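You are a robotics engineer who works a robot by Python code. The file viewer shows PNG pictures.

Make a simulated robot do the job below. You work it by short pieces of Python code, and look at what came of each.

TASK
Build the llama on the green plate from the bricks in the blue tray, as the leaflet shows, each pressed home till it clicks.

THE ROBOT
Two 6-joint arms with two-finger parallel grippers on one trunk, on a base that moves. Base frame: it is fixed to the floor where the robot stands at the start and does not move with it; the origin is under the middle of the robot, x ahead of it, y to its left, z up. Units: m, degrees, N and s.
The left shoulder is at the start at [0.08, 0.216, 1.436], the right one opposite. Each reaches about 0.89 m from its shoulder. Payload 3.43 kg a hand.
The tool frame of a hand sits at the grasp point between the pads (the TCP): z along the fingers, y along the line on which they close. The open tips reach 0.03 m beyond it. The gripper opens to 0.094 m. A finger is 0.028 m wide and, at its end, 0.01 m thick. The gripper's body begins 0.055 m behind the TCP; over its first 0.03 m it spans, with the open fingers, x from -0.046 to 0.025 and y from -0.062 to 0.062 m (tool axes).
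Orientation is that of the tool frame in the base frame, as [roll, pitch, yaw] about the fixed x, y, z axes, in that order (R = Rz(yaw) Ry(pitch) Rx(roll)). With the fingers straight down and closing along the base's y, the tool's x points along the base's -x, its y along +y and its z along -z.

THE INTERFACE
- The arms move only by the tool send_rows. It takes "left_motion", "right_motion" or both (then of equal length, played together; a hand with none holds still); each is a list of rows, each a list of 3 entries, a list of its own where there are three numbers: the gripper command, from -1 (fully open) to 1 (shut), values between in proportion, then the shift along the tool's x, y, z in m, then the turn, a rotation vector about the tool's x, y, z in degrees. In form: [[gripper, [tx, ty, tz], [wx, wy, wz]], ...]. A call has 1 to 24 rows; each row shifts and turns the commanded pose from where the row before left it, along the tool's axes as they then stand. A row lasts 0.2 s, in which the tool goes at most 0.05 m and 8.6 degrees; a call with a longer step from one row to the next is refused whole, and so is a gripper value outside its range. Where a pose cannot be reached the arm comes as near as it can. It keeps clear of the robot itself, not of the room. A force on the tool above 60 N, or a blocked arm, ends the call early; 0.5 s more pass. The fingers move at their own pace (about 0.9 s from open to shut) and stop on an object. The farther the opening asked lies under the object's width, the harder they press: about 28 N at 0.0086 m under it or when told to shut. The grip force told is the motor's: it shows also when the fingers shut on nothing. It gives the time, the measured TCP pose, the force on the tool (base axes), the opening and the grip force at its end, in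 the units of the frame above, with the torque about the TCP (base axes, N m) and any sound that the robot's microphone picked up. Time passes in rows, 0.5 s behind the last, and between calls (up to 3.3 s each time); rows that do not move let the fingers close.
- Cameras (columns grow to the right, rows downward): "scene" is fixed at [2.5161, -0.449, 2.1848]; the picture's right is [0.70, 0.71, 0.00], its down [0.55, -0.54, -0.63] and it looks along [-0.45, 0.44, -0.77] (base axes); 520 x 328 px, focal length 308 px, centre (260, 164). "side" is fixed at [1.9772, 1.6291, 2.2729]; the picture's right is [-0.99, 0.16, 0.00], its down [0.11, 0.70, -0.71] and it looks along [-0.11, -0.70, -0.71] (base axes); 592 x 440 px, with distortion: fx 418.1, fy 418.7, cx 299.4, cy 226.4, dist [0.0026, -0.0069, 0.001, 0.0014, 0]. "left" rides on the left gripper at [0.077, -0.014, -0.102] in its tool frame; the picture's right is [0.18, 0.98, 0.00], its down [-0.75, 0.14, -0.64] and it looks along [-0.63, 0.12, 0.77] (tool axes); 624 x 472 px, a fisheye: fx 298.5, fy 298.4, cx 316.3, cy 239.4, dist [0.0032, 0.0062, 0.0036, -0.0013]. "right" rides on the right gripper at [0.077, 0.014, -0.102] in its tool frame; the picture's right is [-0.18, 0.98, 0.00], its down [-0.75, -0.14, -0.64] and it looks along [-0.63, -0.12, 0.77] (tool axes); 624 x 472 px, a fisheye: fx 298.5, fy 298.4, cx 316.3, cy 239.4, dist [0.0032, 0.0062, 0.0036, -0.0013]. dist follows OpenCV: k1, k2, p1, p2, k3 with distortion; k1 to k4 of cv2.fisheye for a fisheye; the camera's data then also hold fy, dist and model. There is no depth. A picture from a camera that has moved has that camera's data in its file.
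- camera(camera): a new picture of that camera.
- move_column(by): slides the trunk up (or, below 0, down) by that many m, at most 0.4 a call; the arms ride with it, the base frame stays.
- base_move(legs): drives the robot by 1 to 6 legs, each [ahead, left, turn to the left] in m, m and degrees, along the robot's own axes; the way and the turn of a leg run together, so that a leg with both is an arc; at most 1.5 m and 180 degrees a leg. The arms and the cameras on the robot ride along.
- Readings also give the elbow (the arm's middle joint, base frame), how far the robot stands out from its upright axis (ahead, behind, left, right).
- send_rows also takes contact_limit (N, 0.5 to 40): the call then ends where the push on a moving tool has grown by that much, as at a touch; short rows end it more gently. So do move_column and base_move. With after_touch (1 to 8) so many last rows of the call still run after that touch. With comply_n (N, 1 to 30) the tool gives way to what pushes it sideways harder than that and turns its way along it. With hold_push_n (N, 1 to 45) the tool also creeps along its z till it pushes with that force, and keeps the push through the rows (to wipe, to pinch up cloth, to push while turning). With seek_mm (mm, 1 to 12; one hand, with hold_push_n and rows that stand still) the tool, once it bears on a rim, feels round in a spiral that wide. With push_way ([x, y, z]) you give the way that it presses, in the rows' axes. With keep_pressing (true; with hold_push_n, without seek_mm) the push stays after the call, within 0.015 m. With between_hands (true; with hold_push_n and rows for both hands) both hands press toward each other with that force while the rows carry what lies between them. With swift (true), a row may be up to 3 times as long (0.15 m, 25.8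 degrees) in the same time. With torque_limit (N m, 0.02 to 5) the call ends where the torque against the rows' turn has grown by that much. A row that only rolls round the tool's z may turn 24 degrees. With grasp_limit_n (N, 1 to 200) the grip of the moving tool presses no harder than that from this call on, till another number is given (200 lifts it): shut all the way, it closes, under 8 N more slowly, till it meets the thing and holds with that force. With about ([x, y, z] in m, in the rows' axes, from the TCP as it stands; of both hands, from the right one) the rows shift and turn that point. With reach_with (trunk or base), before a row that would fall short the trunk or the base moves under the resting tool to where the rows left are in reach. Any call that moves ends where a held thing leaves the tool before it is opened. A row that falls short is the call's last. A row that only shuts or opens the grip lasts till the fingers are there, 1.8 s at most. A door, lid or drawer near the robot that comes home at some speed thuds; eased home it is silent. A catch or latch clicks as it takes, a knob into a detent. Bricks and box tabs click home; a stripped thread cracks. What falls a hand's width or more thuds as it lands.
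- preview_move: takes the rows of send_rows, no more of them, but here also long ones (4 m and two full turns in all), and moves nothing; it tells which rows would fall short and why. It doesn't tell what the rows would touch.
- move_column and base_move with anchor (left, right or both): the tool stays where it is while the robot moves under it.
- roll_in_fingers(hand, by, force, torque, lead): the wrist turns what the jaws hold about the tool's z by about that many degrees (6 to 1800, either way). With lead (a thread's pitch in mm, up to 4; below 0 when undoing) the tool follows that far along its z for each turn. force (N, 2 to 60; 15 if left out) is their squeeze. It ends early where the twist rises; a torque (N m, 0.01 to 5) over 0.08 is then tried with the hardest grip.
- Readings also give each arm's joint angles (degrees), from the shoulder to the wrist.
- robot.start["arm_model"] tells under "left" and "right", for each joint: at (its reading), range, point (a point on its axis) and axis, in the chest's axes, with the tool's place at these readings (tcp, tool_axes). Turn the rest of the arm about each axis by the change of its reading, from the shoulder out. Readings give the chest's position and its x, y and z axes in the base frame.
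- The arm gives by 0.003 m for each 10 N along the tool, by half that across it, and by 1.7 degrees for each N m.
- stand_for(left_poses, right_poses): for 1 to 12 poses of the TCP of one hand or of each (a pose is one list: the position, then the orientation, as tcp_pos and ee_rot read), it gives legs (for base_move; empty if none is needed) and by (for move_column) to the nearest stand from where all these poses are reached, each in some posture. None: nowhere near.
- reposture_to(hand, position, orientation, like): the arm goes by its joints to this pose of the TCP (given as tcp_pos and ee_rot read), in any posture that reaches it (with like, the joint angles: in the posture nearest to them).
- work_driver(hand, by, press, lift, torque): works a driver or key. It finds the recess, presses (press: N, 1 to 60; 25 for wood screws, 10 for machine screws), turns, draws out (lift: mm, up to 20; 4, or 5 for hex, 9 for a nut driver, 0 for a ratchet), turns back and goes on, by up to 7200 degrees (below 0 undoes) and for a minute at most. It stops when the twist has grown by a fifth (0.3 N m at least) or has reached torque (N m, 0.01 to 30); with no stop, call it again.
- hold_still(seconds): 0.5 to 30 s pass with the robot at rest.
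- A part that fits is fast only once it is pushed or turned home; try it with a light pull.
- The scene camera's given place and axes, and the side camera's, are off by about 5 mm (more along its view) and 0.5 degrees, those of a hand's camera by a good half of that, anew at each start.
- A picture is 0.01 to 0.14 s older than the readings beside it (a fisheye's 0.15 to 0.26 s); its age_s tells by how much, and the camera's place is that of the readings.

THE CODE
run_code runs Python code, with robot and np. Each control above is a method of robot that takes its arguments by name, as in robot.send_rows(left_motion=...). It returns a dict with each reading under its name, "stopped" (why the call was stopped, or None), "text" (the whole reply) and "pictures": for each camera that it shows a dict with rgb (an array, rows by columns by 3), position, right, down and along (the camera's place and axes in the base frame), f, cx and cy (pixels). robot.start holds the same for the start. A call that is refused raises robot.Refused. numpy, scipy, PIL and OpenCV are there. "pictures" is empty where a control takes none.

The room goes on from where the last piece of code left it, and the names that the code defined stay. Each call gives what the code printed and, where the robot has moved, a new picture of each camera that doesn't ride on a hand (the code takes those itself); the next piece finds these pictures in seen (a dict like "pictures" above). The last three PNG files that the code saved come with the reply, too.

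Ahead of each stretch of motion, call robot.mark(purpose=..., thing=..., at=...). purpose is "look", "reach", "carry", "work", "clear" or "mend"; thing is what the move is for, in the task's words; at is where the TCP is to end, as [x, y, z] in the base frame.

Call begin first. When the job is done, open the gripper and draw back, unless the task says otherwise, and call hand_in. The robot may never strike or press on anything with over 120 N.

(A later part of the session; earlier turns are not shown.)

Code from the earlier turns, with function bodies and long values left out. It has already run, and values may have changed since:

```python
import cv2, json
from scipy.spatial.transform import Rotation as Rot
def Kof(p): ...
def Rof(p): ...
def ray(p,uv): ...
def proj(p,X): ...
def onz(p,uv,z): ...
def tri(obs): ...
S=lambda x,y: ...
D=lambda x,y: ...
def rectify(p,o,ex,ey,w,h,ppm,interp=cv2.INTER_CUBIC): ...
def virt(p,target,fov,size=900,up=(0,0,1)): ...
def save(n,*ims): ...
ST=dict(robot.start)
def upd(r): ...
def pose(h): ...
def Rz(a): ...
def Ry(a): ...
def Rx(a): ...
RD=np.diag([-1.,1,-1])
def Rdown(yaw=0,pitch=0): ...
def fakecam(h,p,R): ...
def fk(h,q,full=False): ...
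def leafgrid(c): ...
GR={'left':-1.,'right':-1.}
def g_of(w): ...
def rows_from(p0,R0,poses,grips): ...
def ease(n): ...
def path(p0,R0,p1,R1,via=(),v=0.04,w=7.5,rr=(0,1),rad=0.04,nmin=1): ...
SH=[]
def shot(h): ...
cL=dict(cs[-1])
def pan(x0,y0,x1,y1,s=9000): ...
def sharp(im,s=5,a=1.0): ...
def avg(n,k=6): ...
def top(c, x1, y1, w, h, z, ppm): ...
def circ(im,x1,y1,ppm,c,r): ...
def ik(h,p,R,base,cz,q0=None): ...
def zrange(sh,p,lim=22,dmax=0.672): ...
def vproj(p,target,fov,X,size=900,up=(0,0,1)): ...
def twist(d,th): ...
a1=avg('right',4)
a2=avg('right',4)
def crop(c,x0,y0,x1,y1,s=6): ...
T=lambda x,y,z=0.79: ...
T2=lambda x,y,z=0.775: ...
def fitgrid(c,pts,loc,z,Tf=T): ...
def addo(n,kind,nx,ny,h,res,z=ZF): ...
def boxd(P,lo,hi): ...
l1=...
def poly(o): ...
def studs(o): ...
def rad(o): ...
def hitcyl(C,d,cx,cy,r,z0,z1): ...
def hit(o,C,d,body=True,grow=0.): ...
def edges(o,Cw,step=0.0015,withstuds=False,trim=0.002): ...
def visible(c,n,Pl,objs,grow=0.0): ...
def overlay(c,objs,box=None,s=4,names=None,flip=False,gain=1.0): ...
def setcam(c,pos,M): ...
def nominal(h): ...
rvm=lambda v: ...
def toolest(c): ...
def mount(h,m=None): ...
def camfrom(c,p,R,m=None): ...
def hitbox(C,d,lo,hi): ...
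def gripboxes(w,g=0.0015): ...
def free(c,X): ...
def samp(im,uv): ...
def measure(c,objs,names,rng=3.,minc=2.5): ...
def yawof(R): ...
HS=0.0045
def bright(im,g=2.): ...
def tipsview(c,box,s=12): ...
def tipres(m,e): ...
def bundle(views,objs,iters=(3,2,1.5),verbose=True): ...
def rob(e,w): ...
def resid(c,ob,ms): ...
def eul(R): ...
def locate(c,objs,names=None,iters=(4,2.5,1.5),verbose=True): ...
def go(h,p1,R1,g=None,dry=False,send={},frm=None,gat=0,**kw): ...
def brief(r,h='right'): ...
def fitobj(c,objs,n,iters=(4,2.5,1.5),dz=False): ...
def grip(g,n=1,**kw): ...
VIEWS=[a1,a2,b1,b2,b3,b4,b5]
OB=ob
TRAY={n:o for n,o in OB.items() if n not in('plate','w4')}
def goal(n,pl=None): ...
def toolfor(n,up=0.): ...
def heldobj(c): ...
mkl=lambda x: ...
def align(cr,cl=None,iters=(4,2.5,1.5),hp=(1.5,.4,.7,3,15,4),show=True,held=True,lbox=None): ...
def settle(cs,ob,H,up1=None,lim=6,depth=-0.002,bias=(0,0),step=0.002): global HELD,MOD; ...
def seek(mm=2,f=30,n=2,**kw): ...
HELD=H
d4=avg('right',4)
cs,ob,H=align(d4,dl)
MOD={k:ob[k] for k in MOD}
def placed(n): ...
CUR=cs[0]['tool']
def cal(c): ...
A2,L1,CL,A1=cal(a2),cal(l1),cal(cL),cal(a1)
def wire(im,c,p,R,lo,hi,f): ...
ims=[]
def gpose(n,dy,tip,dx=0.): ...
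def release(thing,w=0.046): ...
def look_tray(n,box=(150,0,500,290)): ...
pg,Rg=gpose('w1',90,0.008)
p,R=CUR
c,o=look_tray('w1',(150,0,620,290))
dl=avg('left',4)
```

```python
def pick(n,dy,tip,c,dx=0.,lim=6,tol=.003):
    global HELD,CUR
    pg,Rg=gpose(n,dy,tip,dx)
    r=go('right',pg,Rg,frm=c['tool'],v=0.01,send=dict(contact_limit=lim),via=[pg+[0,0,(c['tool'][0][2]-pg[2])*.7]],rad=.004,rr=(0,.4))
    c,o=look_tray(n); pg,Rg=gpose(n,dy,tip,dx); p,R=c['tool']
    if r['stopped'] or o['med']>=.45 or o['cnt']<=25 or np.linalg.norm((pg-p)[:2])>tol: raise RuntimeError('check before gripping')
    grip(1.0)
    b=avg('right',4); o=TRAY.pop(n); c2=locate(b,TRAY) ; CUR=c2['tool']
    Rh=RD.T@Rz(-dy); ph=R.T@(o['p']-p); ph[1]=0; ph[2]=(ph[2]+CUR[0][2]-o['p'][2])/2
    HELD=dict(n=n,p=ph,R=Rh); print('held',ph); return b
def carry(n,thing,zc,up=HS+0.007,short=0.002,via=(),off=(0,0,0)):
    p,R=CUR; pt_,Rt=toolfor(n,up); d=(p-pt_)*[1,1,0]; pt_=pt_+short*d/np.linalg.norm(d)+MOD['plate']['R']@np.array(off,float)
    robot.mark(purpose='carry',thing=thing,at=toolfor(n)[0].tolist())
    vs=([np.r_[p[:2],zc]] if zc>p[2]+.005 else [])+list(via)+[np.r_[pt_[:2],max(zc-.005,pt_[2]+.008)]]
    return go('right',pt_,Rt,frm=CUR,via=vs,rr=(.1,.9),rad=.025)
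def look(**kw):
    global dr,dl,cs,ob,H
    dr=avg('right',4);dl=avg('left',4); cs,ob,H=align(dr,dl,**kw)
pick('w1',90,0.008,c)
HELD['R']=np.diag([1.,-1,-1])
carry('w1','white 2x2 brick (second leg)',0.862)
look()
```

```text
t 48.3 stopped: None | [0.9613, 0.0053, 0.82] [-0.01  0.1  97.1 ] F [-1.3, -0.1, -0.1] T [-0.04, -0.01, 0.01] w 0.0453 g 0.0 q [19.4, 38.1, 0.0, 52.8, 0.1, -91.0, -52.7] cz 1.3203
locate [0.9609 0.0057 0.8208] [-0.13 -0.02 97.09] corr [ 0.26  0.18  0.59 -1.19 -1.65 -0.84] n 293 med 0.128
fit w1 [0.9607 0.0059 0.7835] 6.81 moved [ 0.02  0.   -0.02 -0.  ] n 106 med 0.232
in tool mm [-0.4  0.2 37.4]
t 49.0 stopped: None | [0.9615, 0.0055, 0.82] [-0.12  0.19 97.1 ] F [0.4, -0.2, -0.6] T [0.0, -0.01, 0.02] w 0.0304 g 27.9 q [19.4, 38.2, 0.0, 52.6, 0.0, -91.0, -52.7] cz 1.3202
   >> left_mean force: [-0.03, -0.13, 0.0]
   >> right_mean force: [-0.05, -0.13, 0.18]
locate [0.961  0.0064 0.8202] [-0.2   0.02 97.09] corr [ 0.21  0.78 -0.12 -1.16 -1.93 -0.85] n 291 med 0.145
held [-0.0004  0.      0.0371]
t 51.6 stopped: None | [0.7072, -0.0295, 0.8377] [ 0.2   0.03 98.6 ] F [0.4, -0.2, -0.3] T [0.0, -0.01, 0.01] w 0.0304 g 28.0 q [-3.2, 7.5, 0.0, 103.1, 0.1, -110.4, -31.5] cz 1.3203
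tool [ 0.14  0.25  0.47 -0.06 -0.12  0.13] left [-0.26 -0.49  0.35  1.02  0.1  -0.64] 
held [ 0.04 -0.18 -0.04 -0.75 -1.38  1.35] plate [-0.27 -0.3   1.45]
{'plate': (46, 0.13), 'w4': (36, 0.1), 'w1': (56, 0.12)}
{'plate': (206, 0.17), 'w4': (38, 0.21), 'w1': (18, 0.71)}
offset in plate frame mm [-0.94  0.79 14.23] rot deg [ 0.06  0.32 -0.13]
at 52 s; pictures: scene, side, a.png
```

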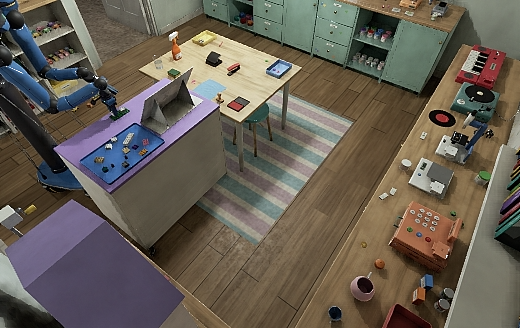

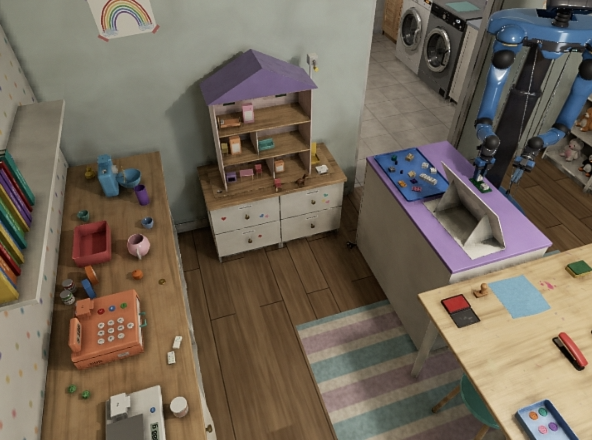

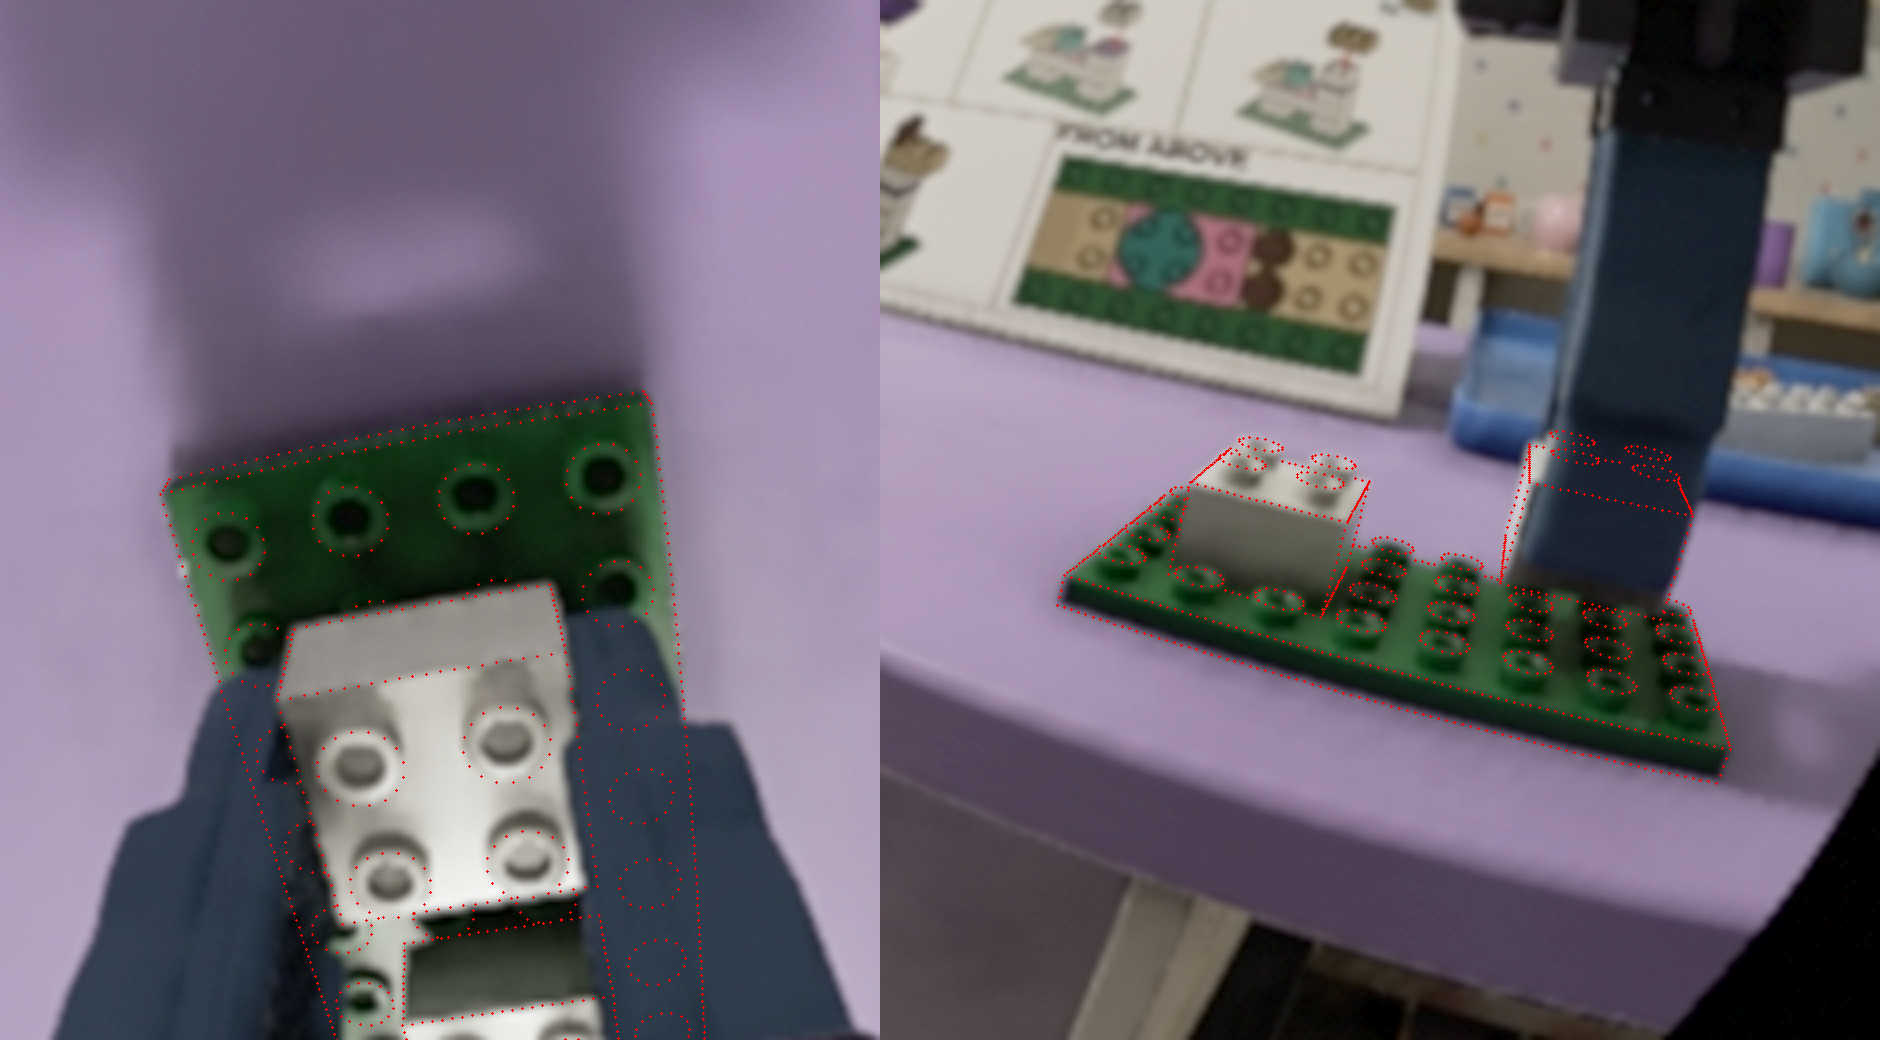

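```python
def adopt():
    global HELD,MOD,CUR
    HELD=H; MOD={k:ob[k] for k in MOD}; CUR=cs[0]['tool']
def aim(bias=(0,0),tilt=0.7,yawtol=0.3):
    adopt(); n=H['n']; p,R=CUR; q,Q=goal(n); e=Rot.from_matrix(Q@(R@H['R']).T).as_rotvec(degrees=True)
    if np.hypot(e[0],e[1])<tilt: e[:2]=0
    if abs(e[2])<yawtol: e[2]=0
    Re=Rot.from_rotvec(e,degrees=True).as_matrix()@R
    return q+Q@[bias[0],bias[1],0]-Re@H['p'],Re
def near(up=0.0065,**kw):
    pe,Re=aim(**kw); p,R=CUR; h0=p[2]-pe[2]
    rows=rows_from(p,R,[(pe+[0,0,(h0+up)/2],Re),(pe+[0,0,up],Re)],[GR['right']]*2)
    r=upd(robot.send_rows(right_motion=rows)); brief(r); return r
near(); look()
```

```text
t 52.2 stopped: None | [0.7087, -0.0318, 0.8278] [ 0.2   0.03 98.6 ] F [0.0, 0.4, 0.4] T [0.01, -0.02, -0.02] w 0.0304 g 27.9 q [-3.1, 7.0, 0.0, 102.1, 0.1, -108.9, -31.6] cz 1.3202
tool [-0.21  0.3   0.6   0.08 -0.09  0.44] left [ 0.34 -0.59  0.47  1.35  0.07 -0.93] 
held [ 0.08  0.   -0.1  -0.36  0.88  0.99] plate [ 0.87 -0.17 -6.7 ]
{'plate': (24, 0.13), 'w4': (10, 0.1), 'w1': (57, 0.11)}
{'plate': (201, 0.16), 'w4': (45, 0.25), 'w1': (8, 0.33)}
offset in plate frame mm [-0.35  1.02  5.38] rot deg [0.   0.24 0.21]
at 52 s; pictures: scene, side, a.png
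```

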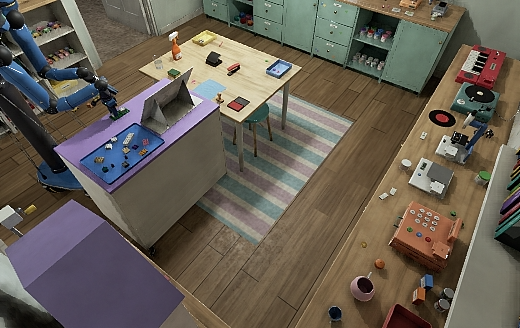

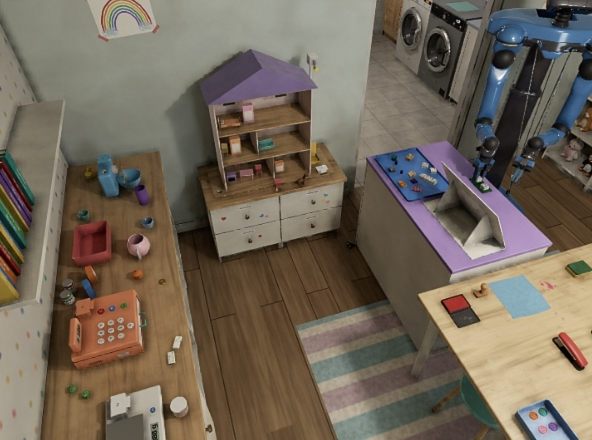

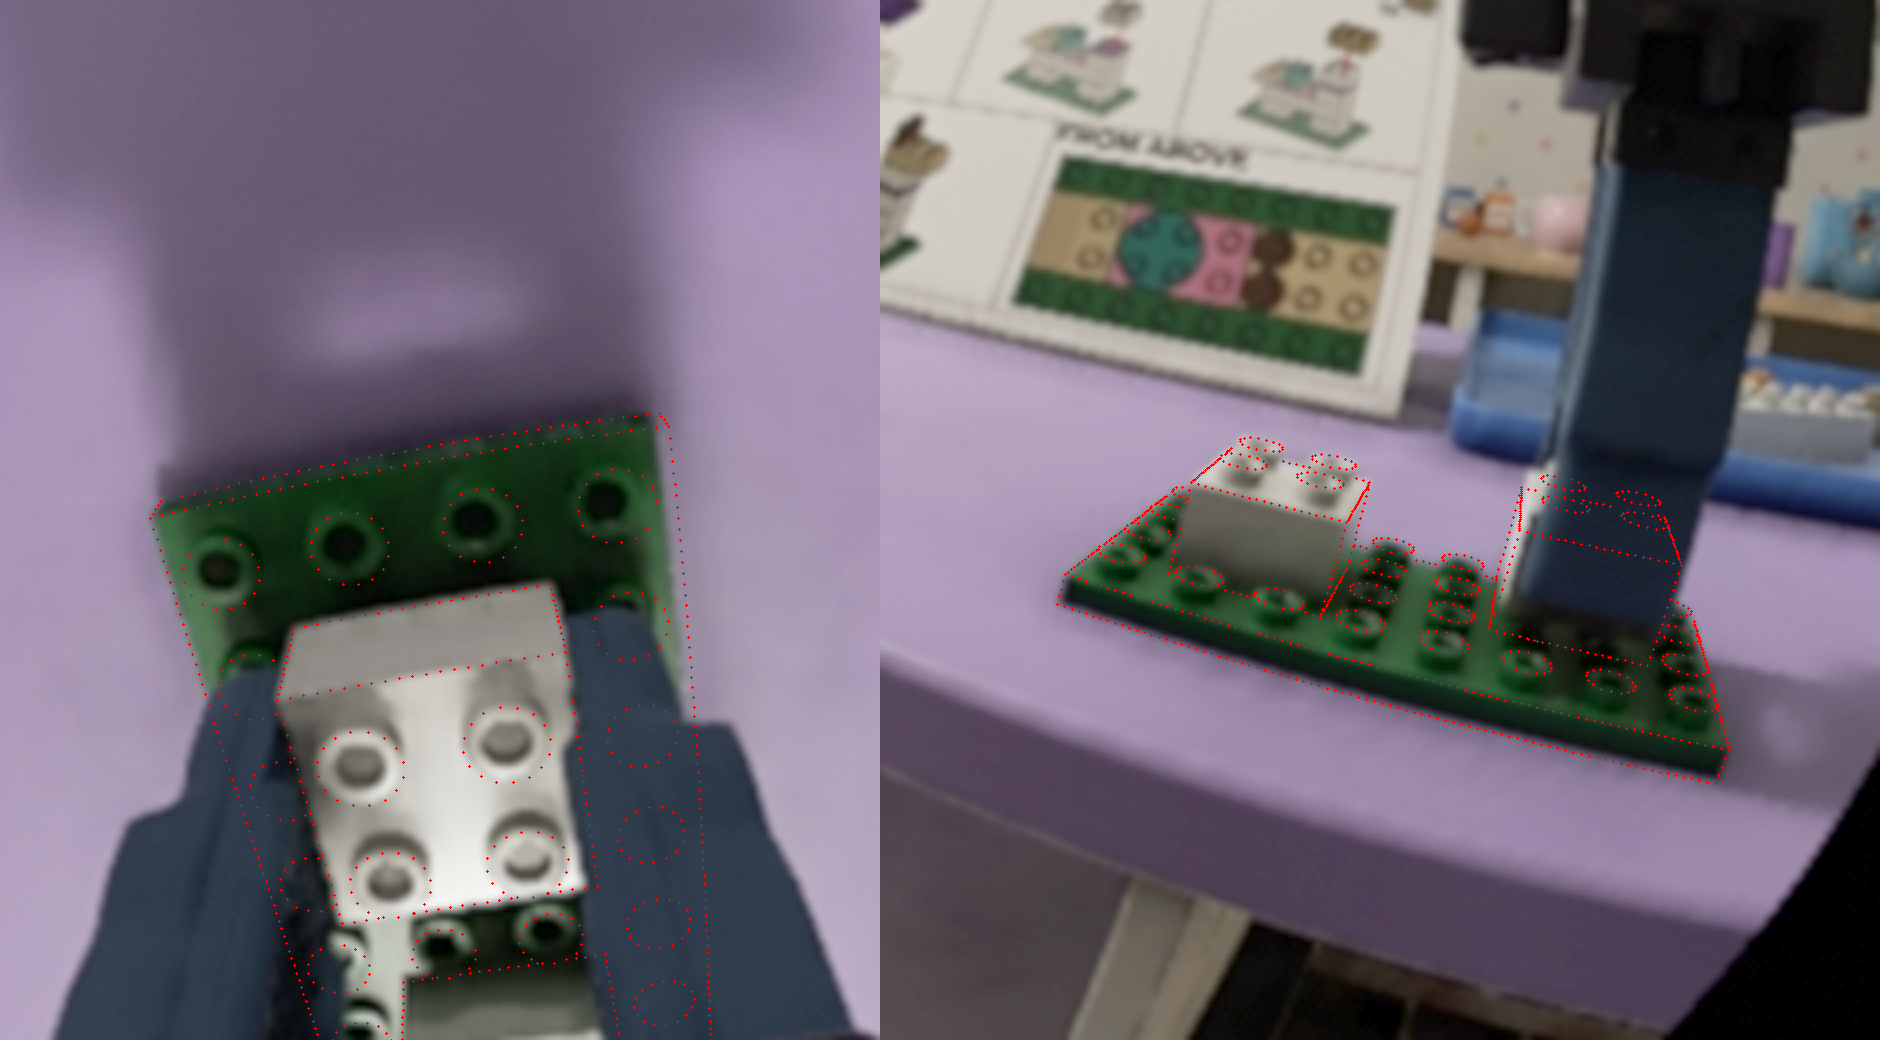

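```python
print([(s_['name'],s_['age_s'],s_['position']) for s_ in SH[-8:]])
print([np.abs(SH[-8]['rgb'].astype(int)-s_['rgb']).mean().round(2) for s_ in SH[-8:-4]])
old=SH[-8]
r=robot.camera(camera='right');print({k:v for k,v in r.items() if k!='pictures'},r['pictures']['right']['age_s'],r['pictures']['right']['position'],np.abs(old['rgb'].astype(int)-r['pictures']['right']['rgb']).mean())
look()
```

```text
[('right', 0.187, array([ 0.7054, -0.1084,  0.9311])), ('right', 0.187, array([ 0.7054, -0.1084,  0.9311])), ('right', 0.187, array([ 0.7054, -0.1084,  0.9311])), ('right', 0.187, array([ 0.7054, -0.1084,  0.9311])), ('left', 0.199, array([ 0.47  , -0.0334,  0.874 ])), ('left', 0.199, array([ 0.47  , -0.0334,  0.874 ])), ('left', 0.199, array([ 0.47  , -0.0334,  0.874 ])), ('left', 0.199, array([ 0.47  , -0.0334,  0.874 ]))]
[np.float64(0.0), np.float64(5.85), np.float64(6.19), np.float64(0.86)]
{'stopped': None, 'text': 'taken', 'taken': ''} 0.187 [ 0.7054 -0.1084  0.9311] 5.771325646458061
tool [-0.22  0.3   0.65  0.08 -0.09  0.45] left [ 0.36 -0.59  0.47  1.39  0.06 -0.95] 
held [ 0.07  0.   -0.09 -0.37  1.07  1.01] plate [ 0.87 -0.18 -6.48]
{'plate': (22, 0.14), 'w4': (10, 0.12), 'w1': (57, 0.11)}
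{'plate': (201, 0.16), 'w4': (46, 0.25), 'w1': (8, 0.36)}
offset in plate frame mm [-0.36  1.01  5.41] rot deg [0.   0.22 0.2 ]
at 52 s; pictures: a.png
```

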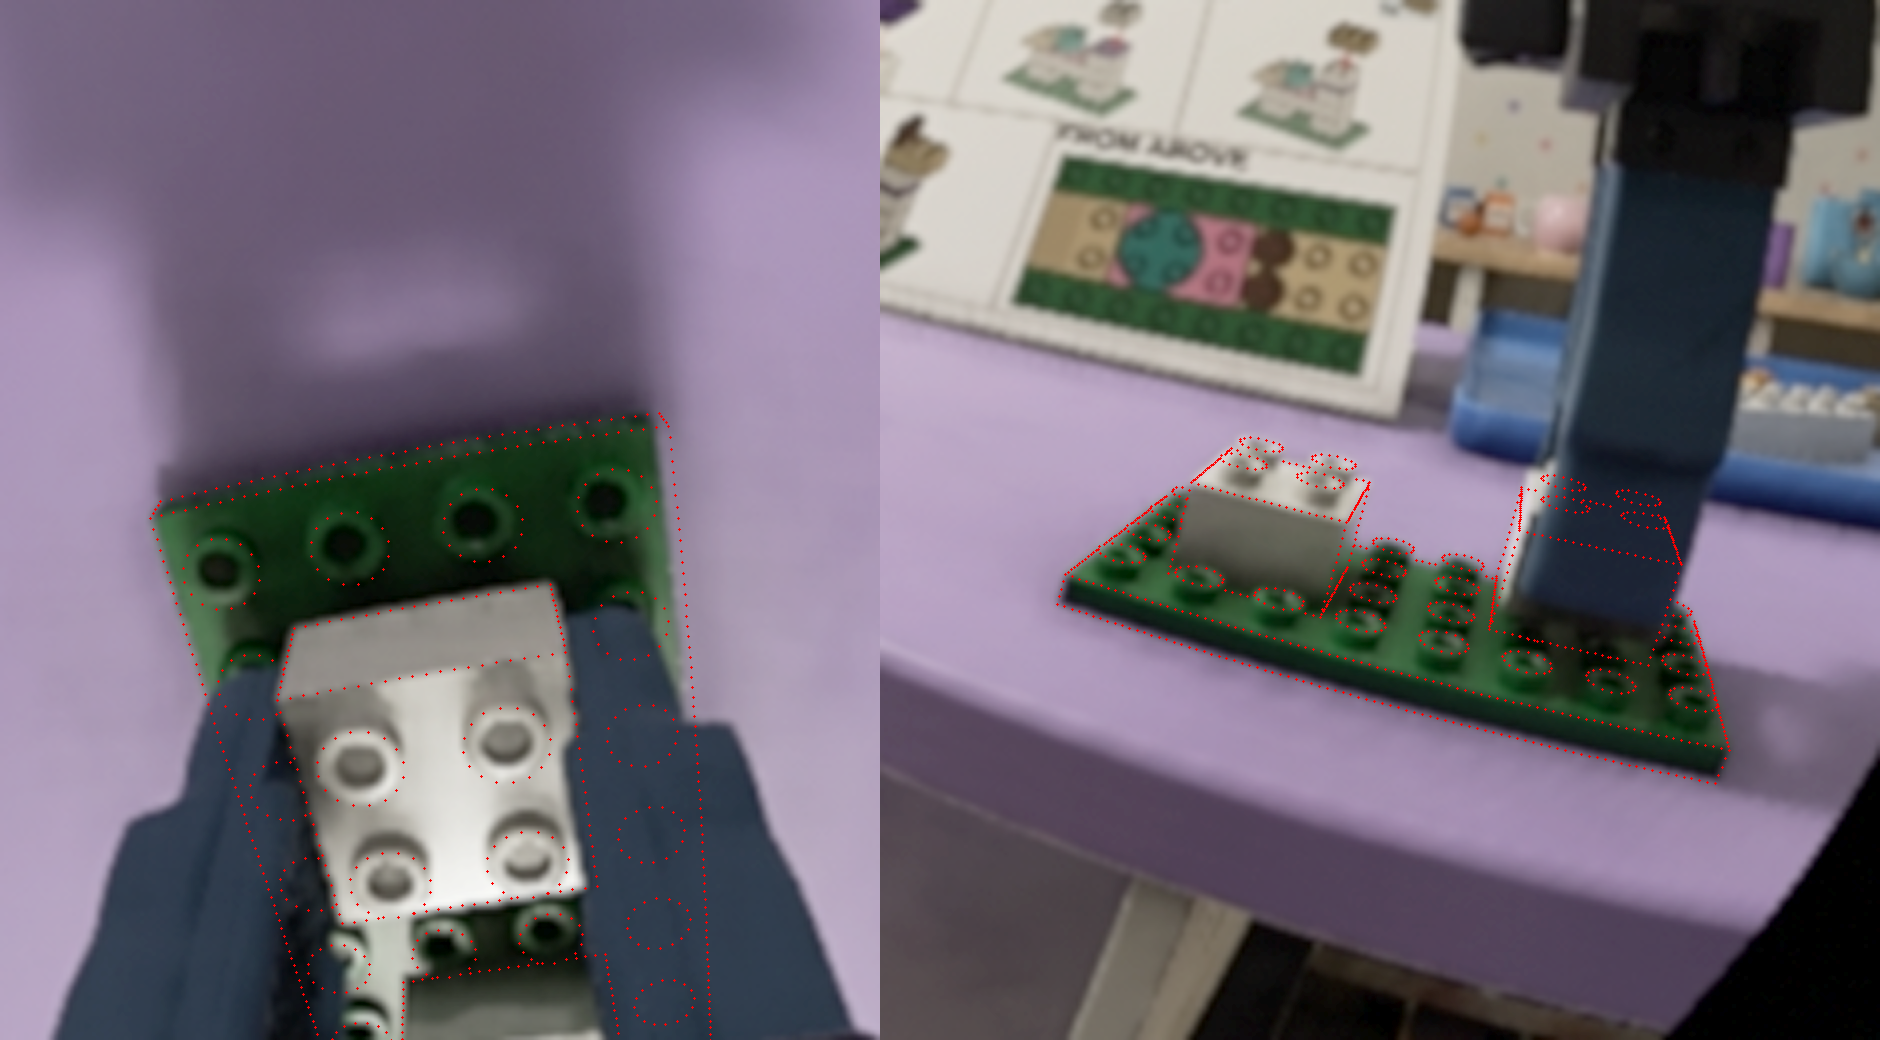

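```python
r=upd(robot.hold_still(seconds=0.5)); brief(r); look()
```

```text
t 52.7 stopped: None | [0.7087, -0.0318, 0.828] [ 0.2   0.03 98.6 ] F [-0.2, 1.0, 0.3] T [-0.01, 0.0, -0.01] w 0.0304 g 27.5 q [-3.1, 7.0, 0.0, 102.1, 0.1, -108.9, -31.6] cz 1.3202
   >> left_mean force: [0.16, -0.33, -0.3]
   >> right_mean force: [0.07, 0.03, -0.31]
tool [-0.19  0.09  0.84 -0.12 -0.02  0.14] left [ 0.29 -0.21  0.43  0.91 -0.26 -0.26] 
held [ 0.03 -0.   -0.02 -0.4   1.67  1.12] plate [ 0.87  0.28 -0.09]
{'plate': (40, 0.09), 'w4': (13, 0.05), 'w1': (57, 0.11)}
{'plate': (201, 0.16), 'w4': (38, 0.2), 'w1': (9, 0.1)}
offset in plate frame mm [0.27 0.74 5.74] rot deg [ 0.01  0.18 -0.19]
at 53 s; pictures: scene, side, a.png
```

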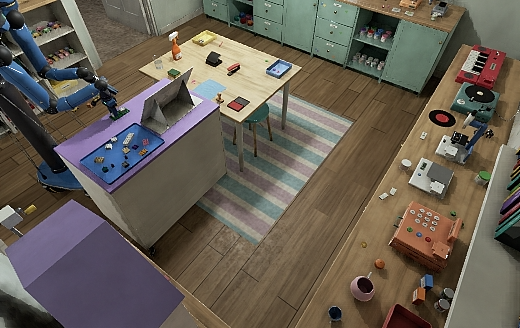

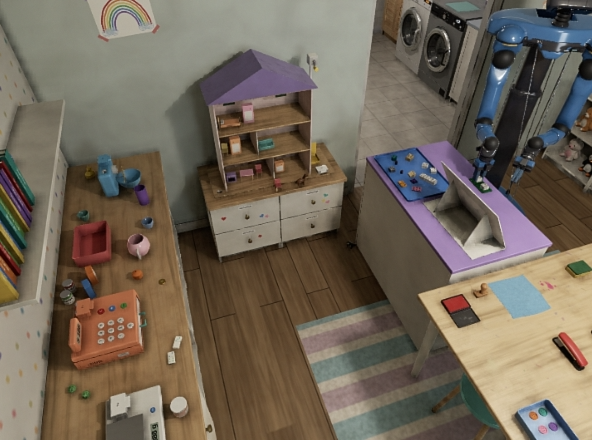

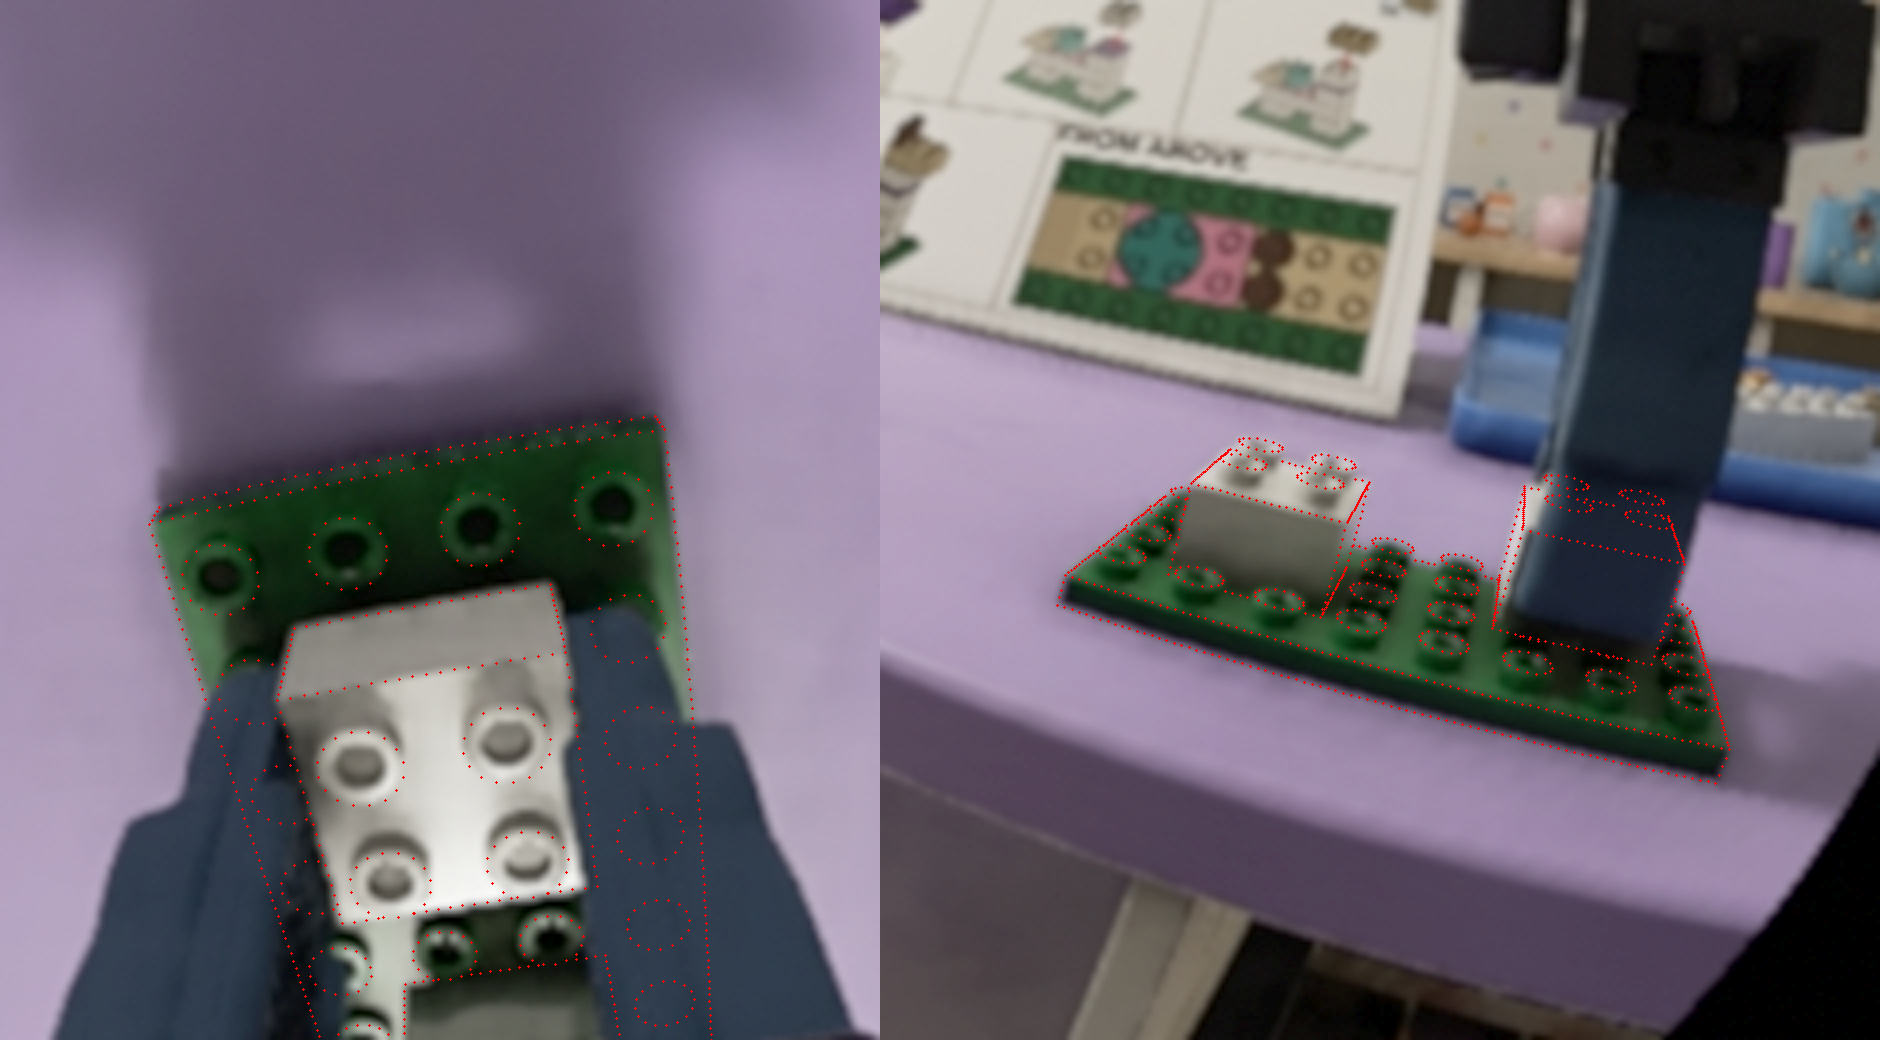

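```python
STILL=lambda k:[[GR['right'],[0,0,0],[0,0,0]]]*k
def near(up=0.006,**kw):
    pe,Re=aim(**kw); p,R=CUR; h0=p[2]-pe[2]
    ps=[(pe+[0,0,up],Re)] if abs(h0-up)<.004 else [(pe+[0,0,(h0+up)/2],Re),(pe+[0,0,up],Re)]
    r=upd(robot.send_rows(right_motion=rows_from(p,R,ps,[GR['right']]*2)+STILL(1))); brief(r); return r
near(0.0055); look()
```

```text
t 53.2 stopped: None | [0.7088, -0.0317, 0.8275] [ 0.2   0.03 98.6 ] F [0.3, -0.1, -0.1] T [0.0, 0.01, 0.0] w 0.0304 g 27.8 q [-3.1, 7.0, 0.0, 102.0, 0.1, -108.8, -31.6] cz 1.3202
tool [-0.19  0.08  1.07 -0.03 -0.04  0.12] left [ 0.38 -0.17  0.44  0.87 -0.24 -0.18] 
held [ 0.04  0.01 -0.06 -0.27  0.52  0.76] plate [0.1  0.06 0.08]
{'plate': (42, 0.11), 'w4': (13, 0.05), 'w1': (57, 0.09)}
{'plate': (201, 0.16), 'w4': (38, 0.19), 'w1': (9, 0.1)}
offset in plate frame mm [0.29 0.73 5.52] rot deg [-0.01  0.15 -0.24]
at 53 s; pictures: scene, side, a.png
```

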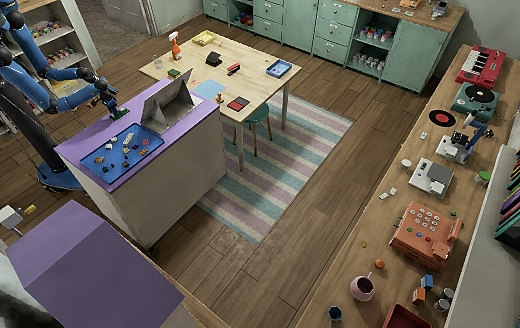

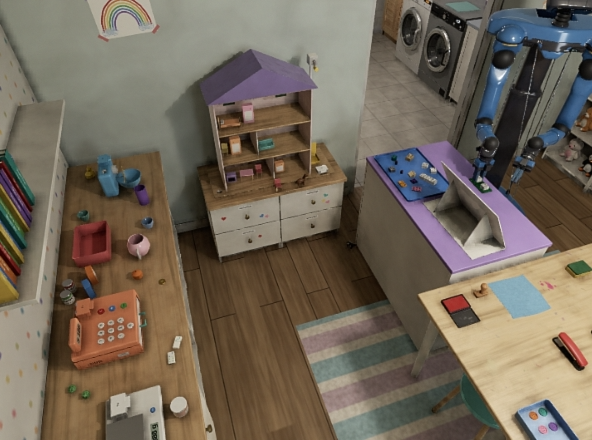

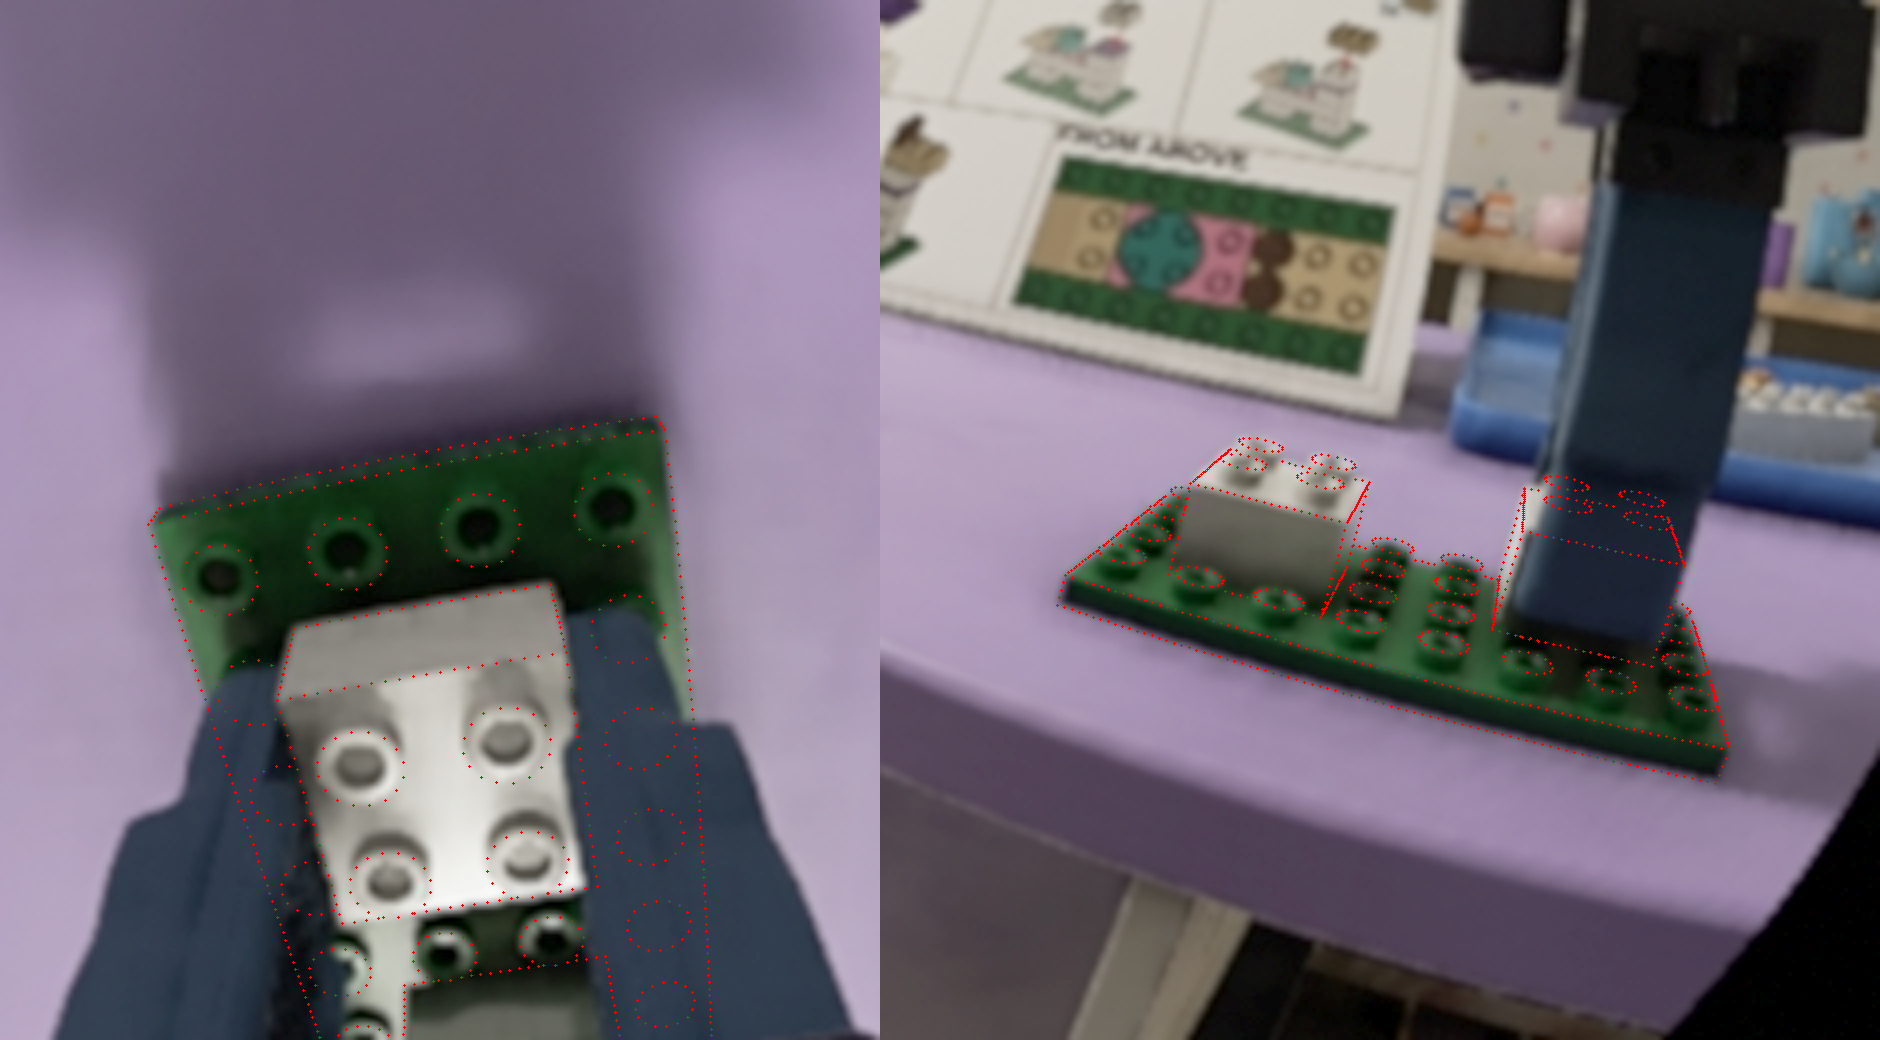

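```python
near(0.0055); look()
```

```text
t 53.7 stopped: None | [0.7067, -0.0299, 0.8291] [ 0.2   0.03 98.6 ] F [0.7, 0.0, 0.2] T [-0.01, -0.01, -0.02] w 0.0304 g 27.8 q [-3.2, 7.1, 0.0, 101.8, 0.1, -108.7, -31.5] cz 1.3202
tool [ 0.24 -0.25  0.46 -0.09 -0.11  0.12] left [-0.38  0.44  0.4   1.18 -0.13 -0.09] 
held [ 0.03  0.01 -0.03 -0.15 -0.    0.54] plate [-0.98  0.64 -1.01]
{'plate': (41, 0.1), 'w4': (13, 0.1), 'w1': (57, 0.07)}
{'plate': (200, 0.17), 'w4': (39, 0.21), 'w1': (9, 0.1)}
offset in plate frame mm [0.14 0.81 5.45] rot deg [-0.03  0.15 -0.26]
at 54 s; pictures: scene, side, a.png
```

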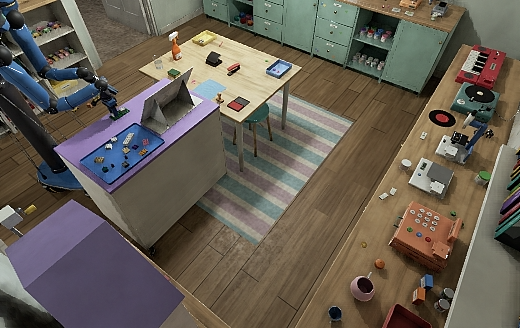

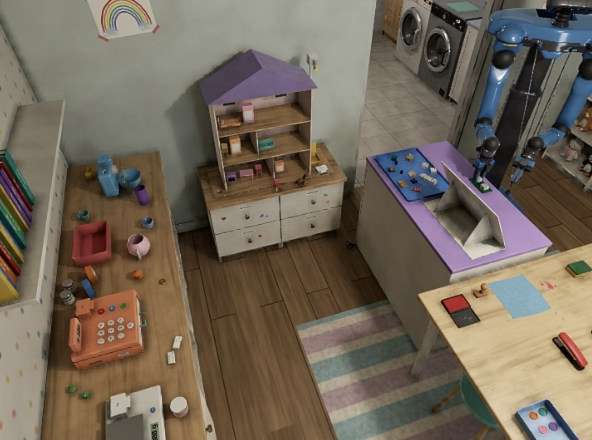

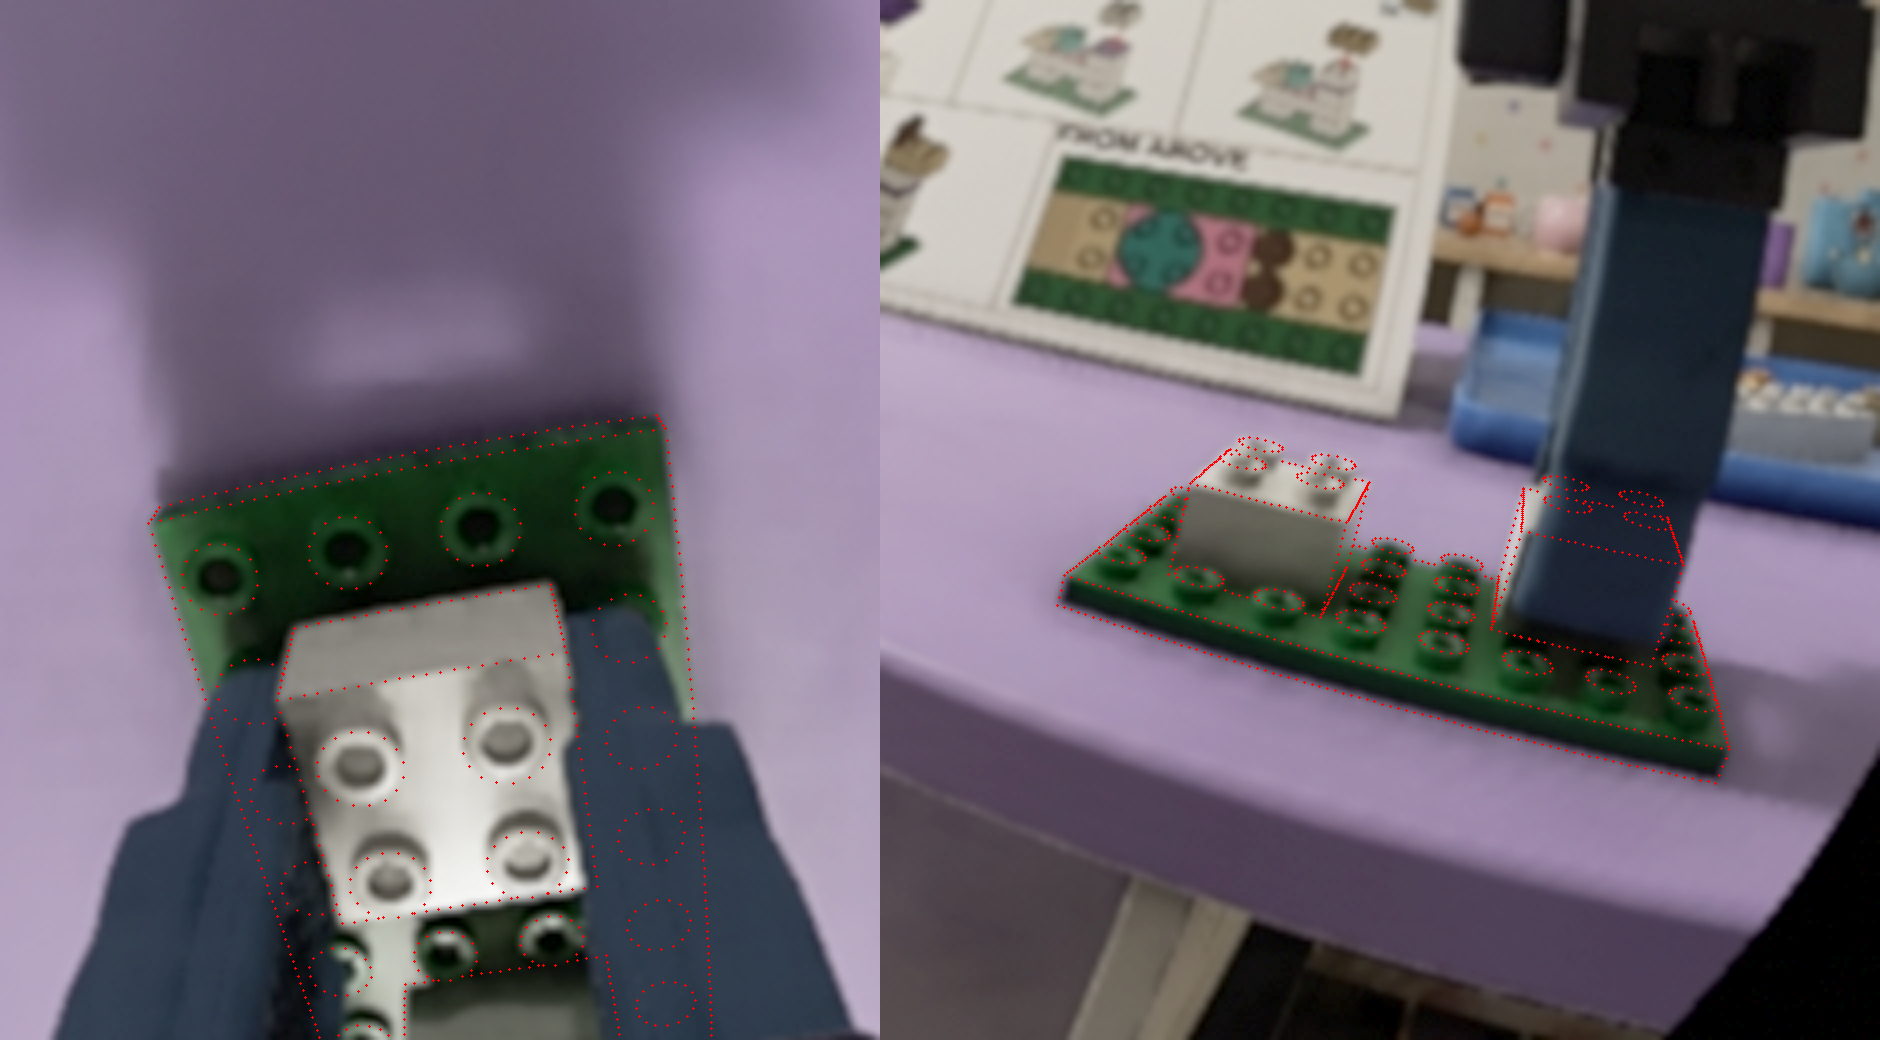

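```python
def near(up=0.006,**kw):
    pe,Re=aim(**kw); p,R=CUR; h0=p[2]-pe[2]
    ps=[(pe+[0,0,up],Re)] if abs(h0-up)<.004 else [(pe+[0,0,(h0+up)/2],Re),(pe+[0,0,up],Re)]
    r=upd(robot.send_rows(right_motion=rows_from(p,R,ps,[GR['right']]*2)+STILL(3))); brief(r); return r
r=upd(robot.hold_still(seconds=0.5)); brief(r); look()
```

```text
t 54.2 stopped: None | [0.7067, -0.0298, 0.8292] [ 0.2   0.03 98.6 ] F [-0.1, 0.2, 0.1] T [-0.05, 0.01, 0.02] w 0.0304 g 27.9 q [-3.2, 7.1, 0.0, 101.9, 0.1, -108.7, -31.5] cz 1.3202
   >> left_mean force: [0.08, 0.06, 0.16]
   >> right_mean force: [0.03, -0.43, 0.15]
tool [ 0.07 -0.    0.14 -0.02 -0.1   0.14] left [-0.06 -0.01  0.4   1.   -0.24 -0.28] 
held [-0.02 -0.    0.03 -0.2  -0.24  0.59] plate [-0.64  0.15 -0.05]
{'plate': (46, 0.11), 'w4': (13, 0.12), 'w1': (57, 0.08)}
{'plate': (200, 0.17), 'w4': (38, 0.19), 'w1': (10, 0.14)}
offset in plate frame mm [-0.78  0.39  5.18] rot deg [-0.03  0.18 -0.32]
at 54 s; pictures: scene, side, a.png
```

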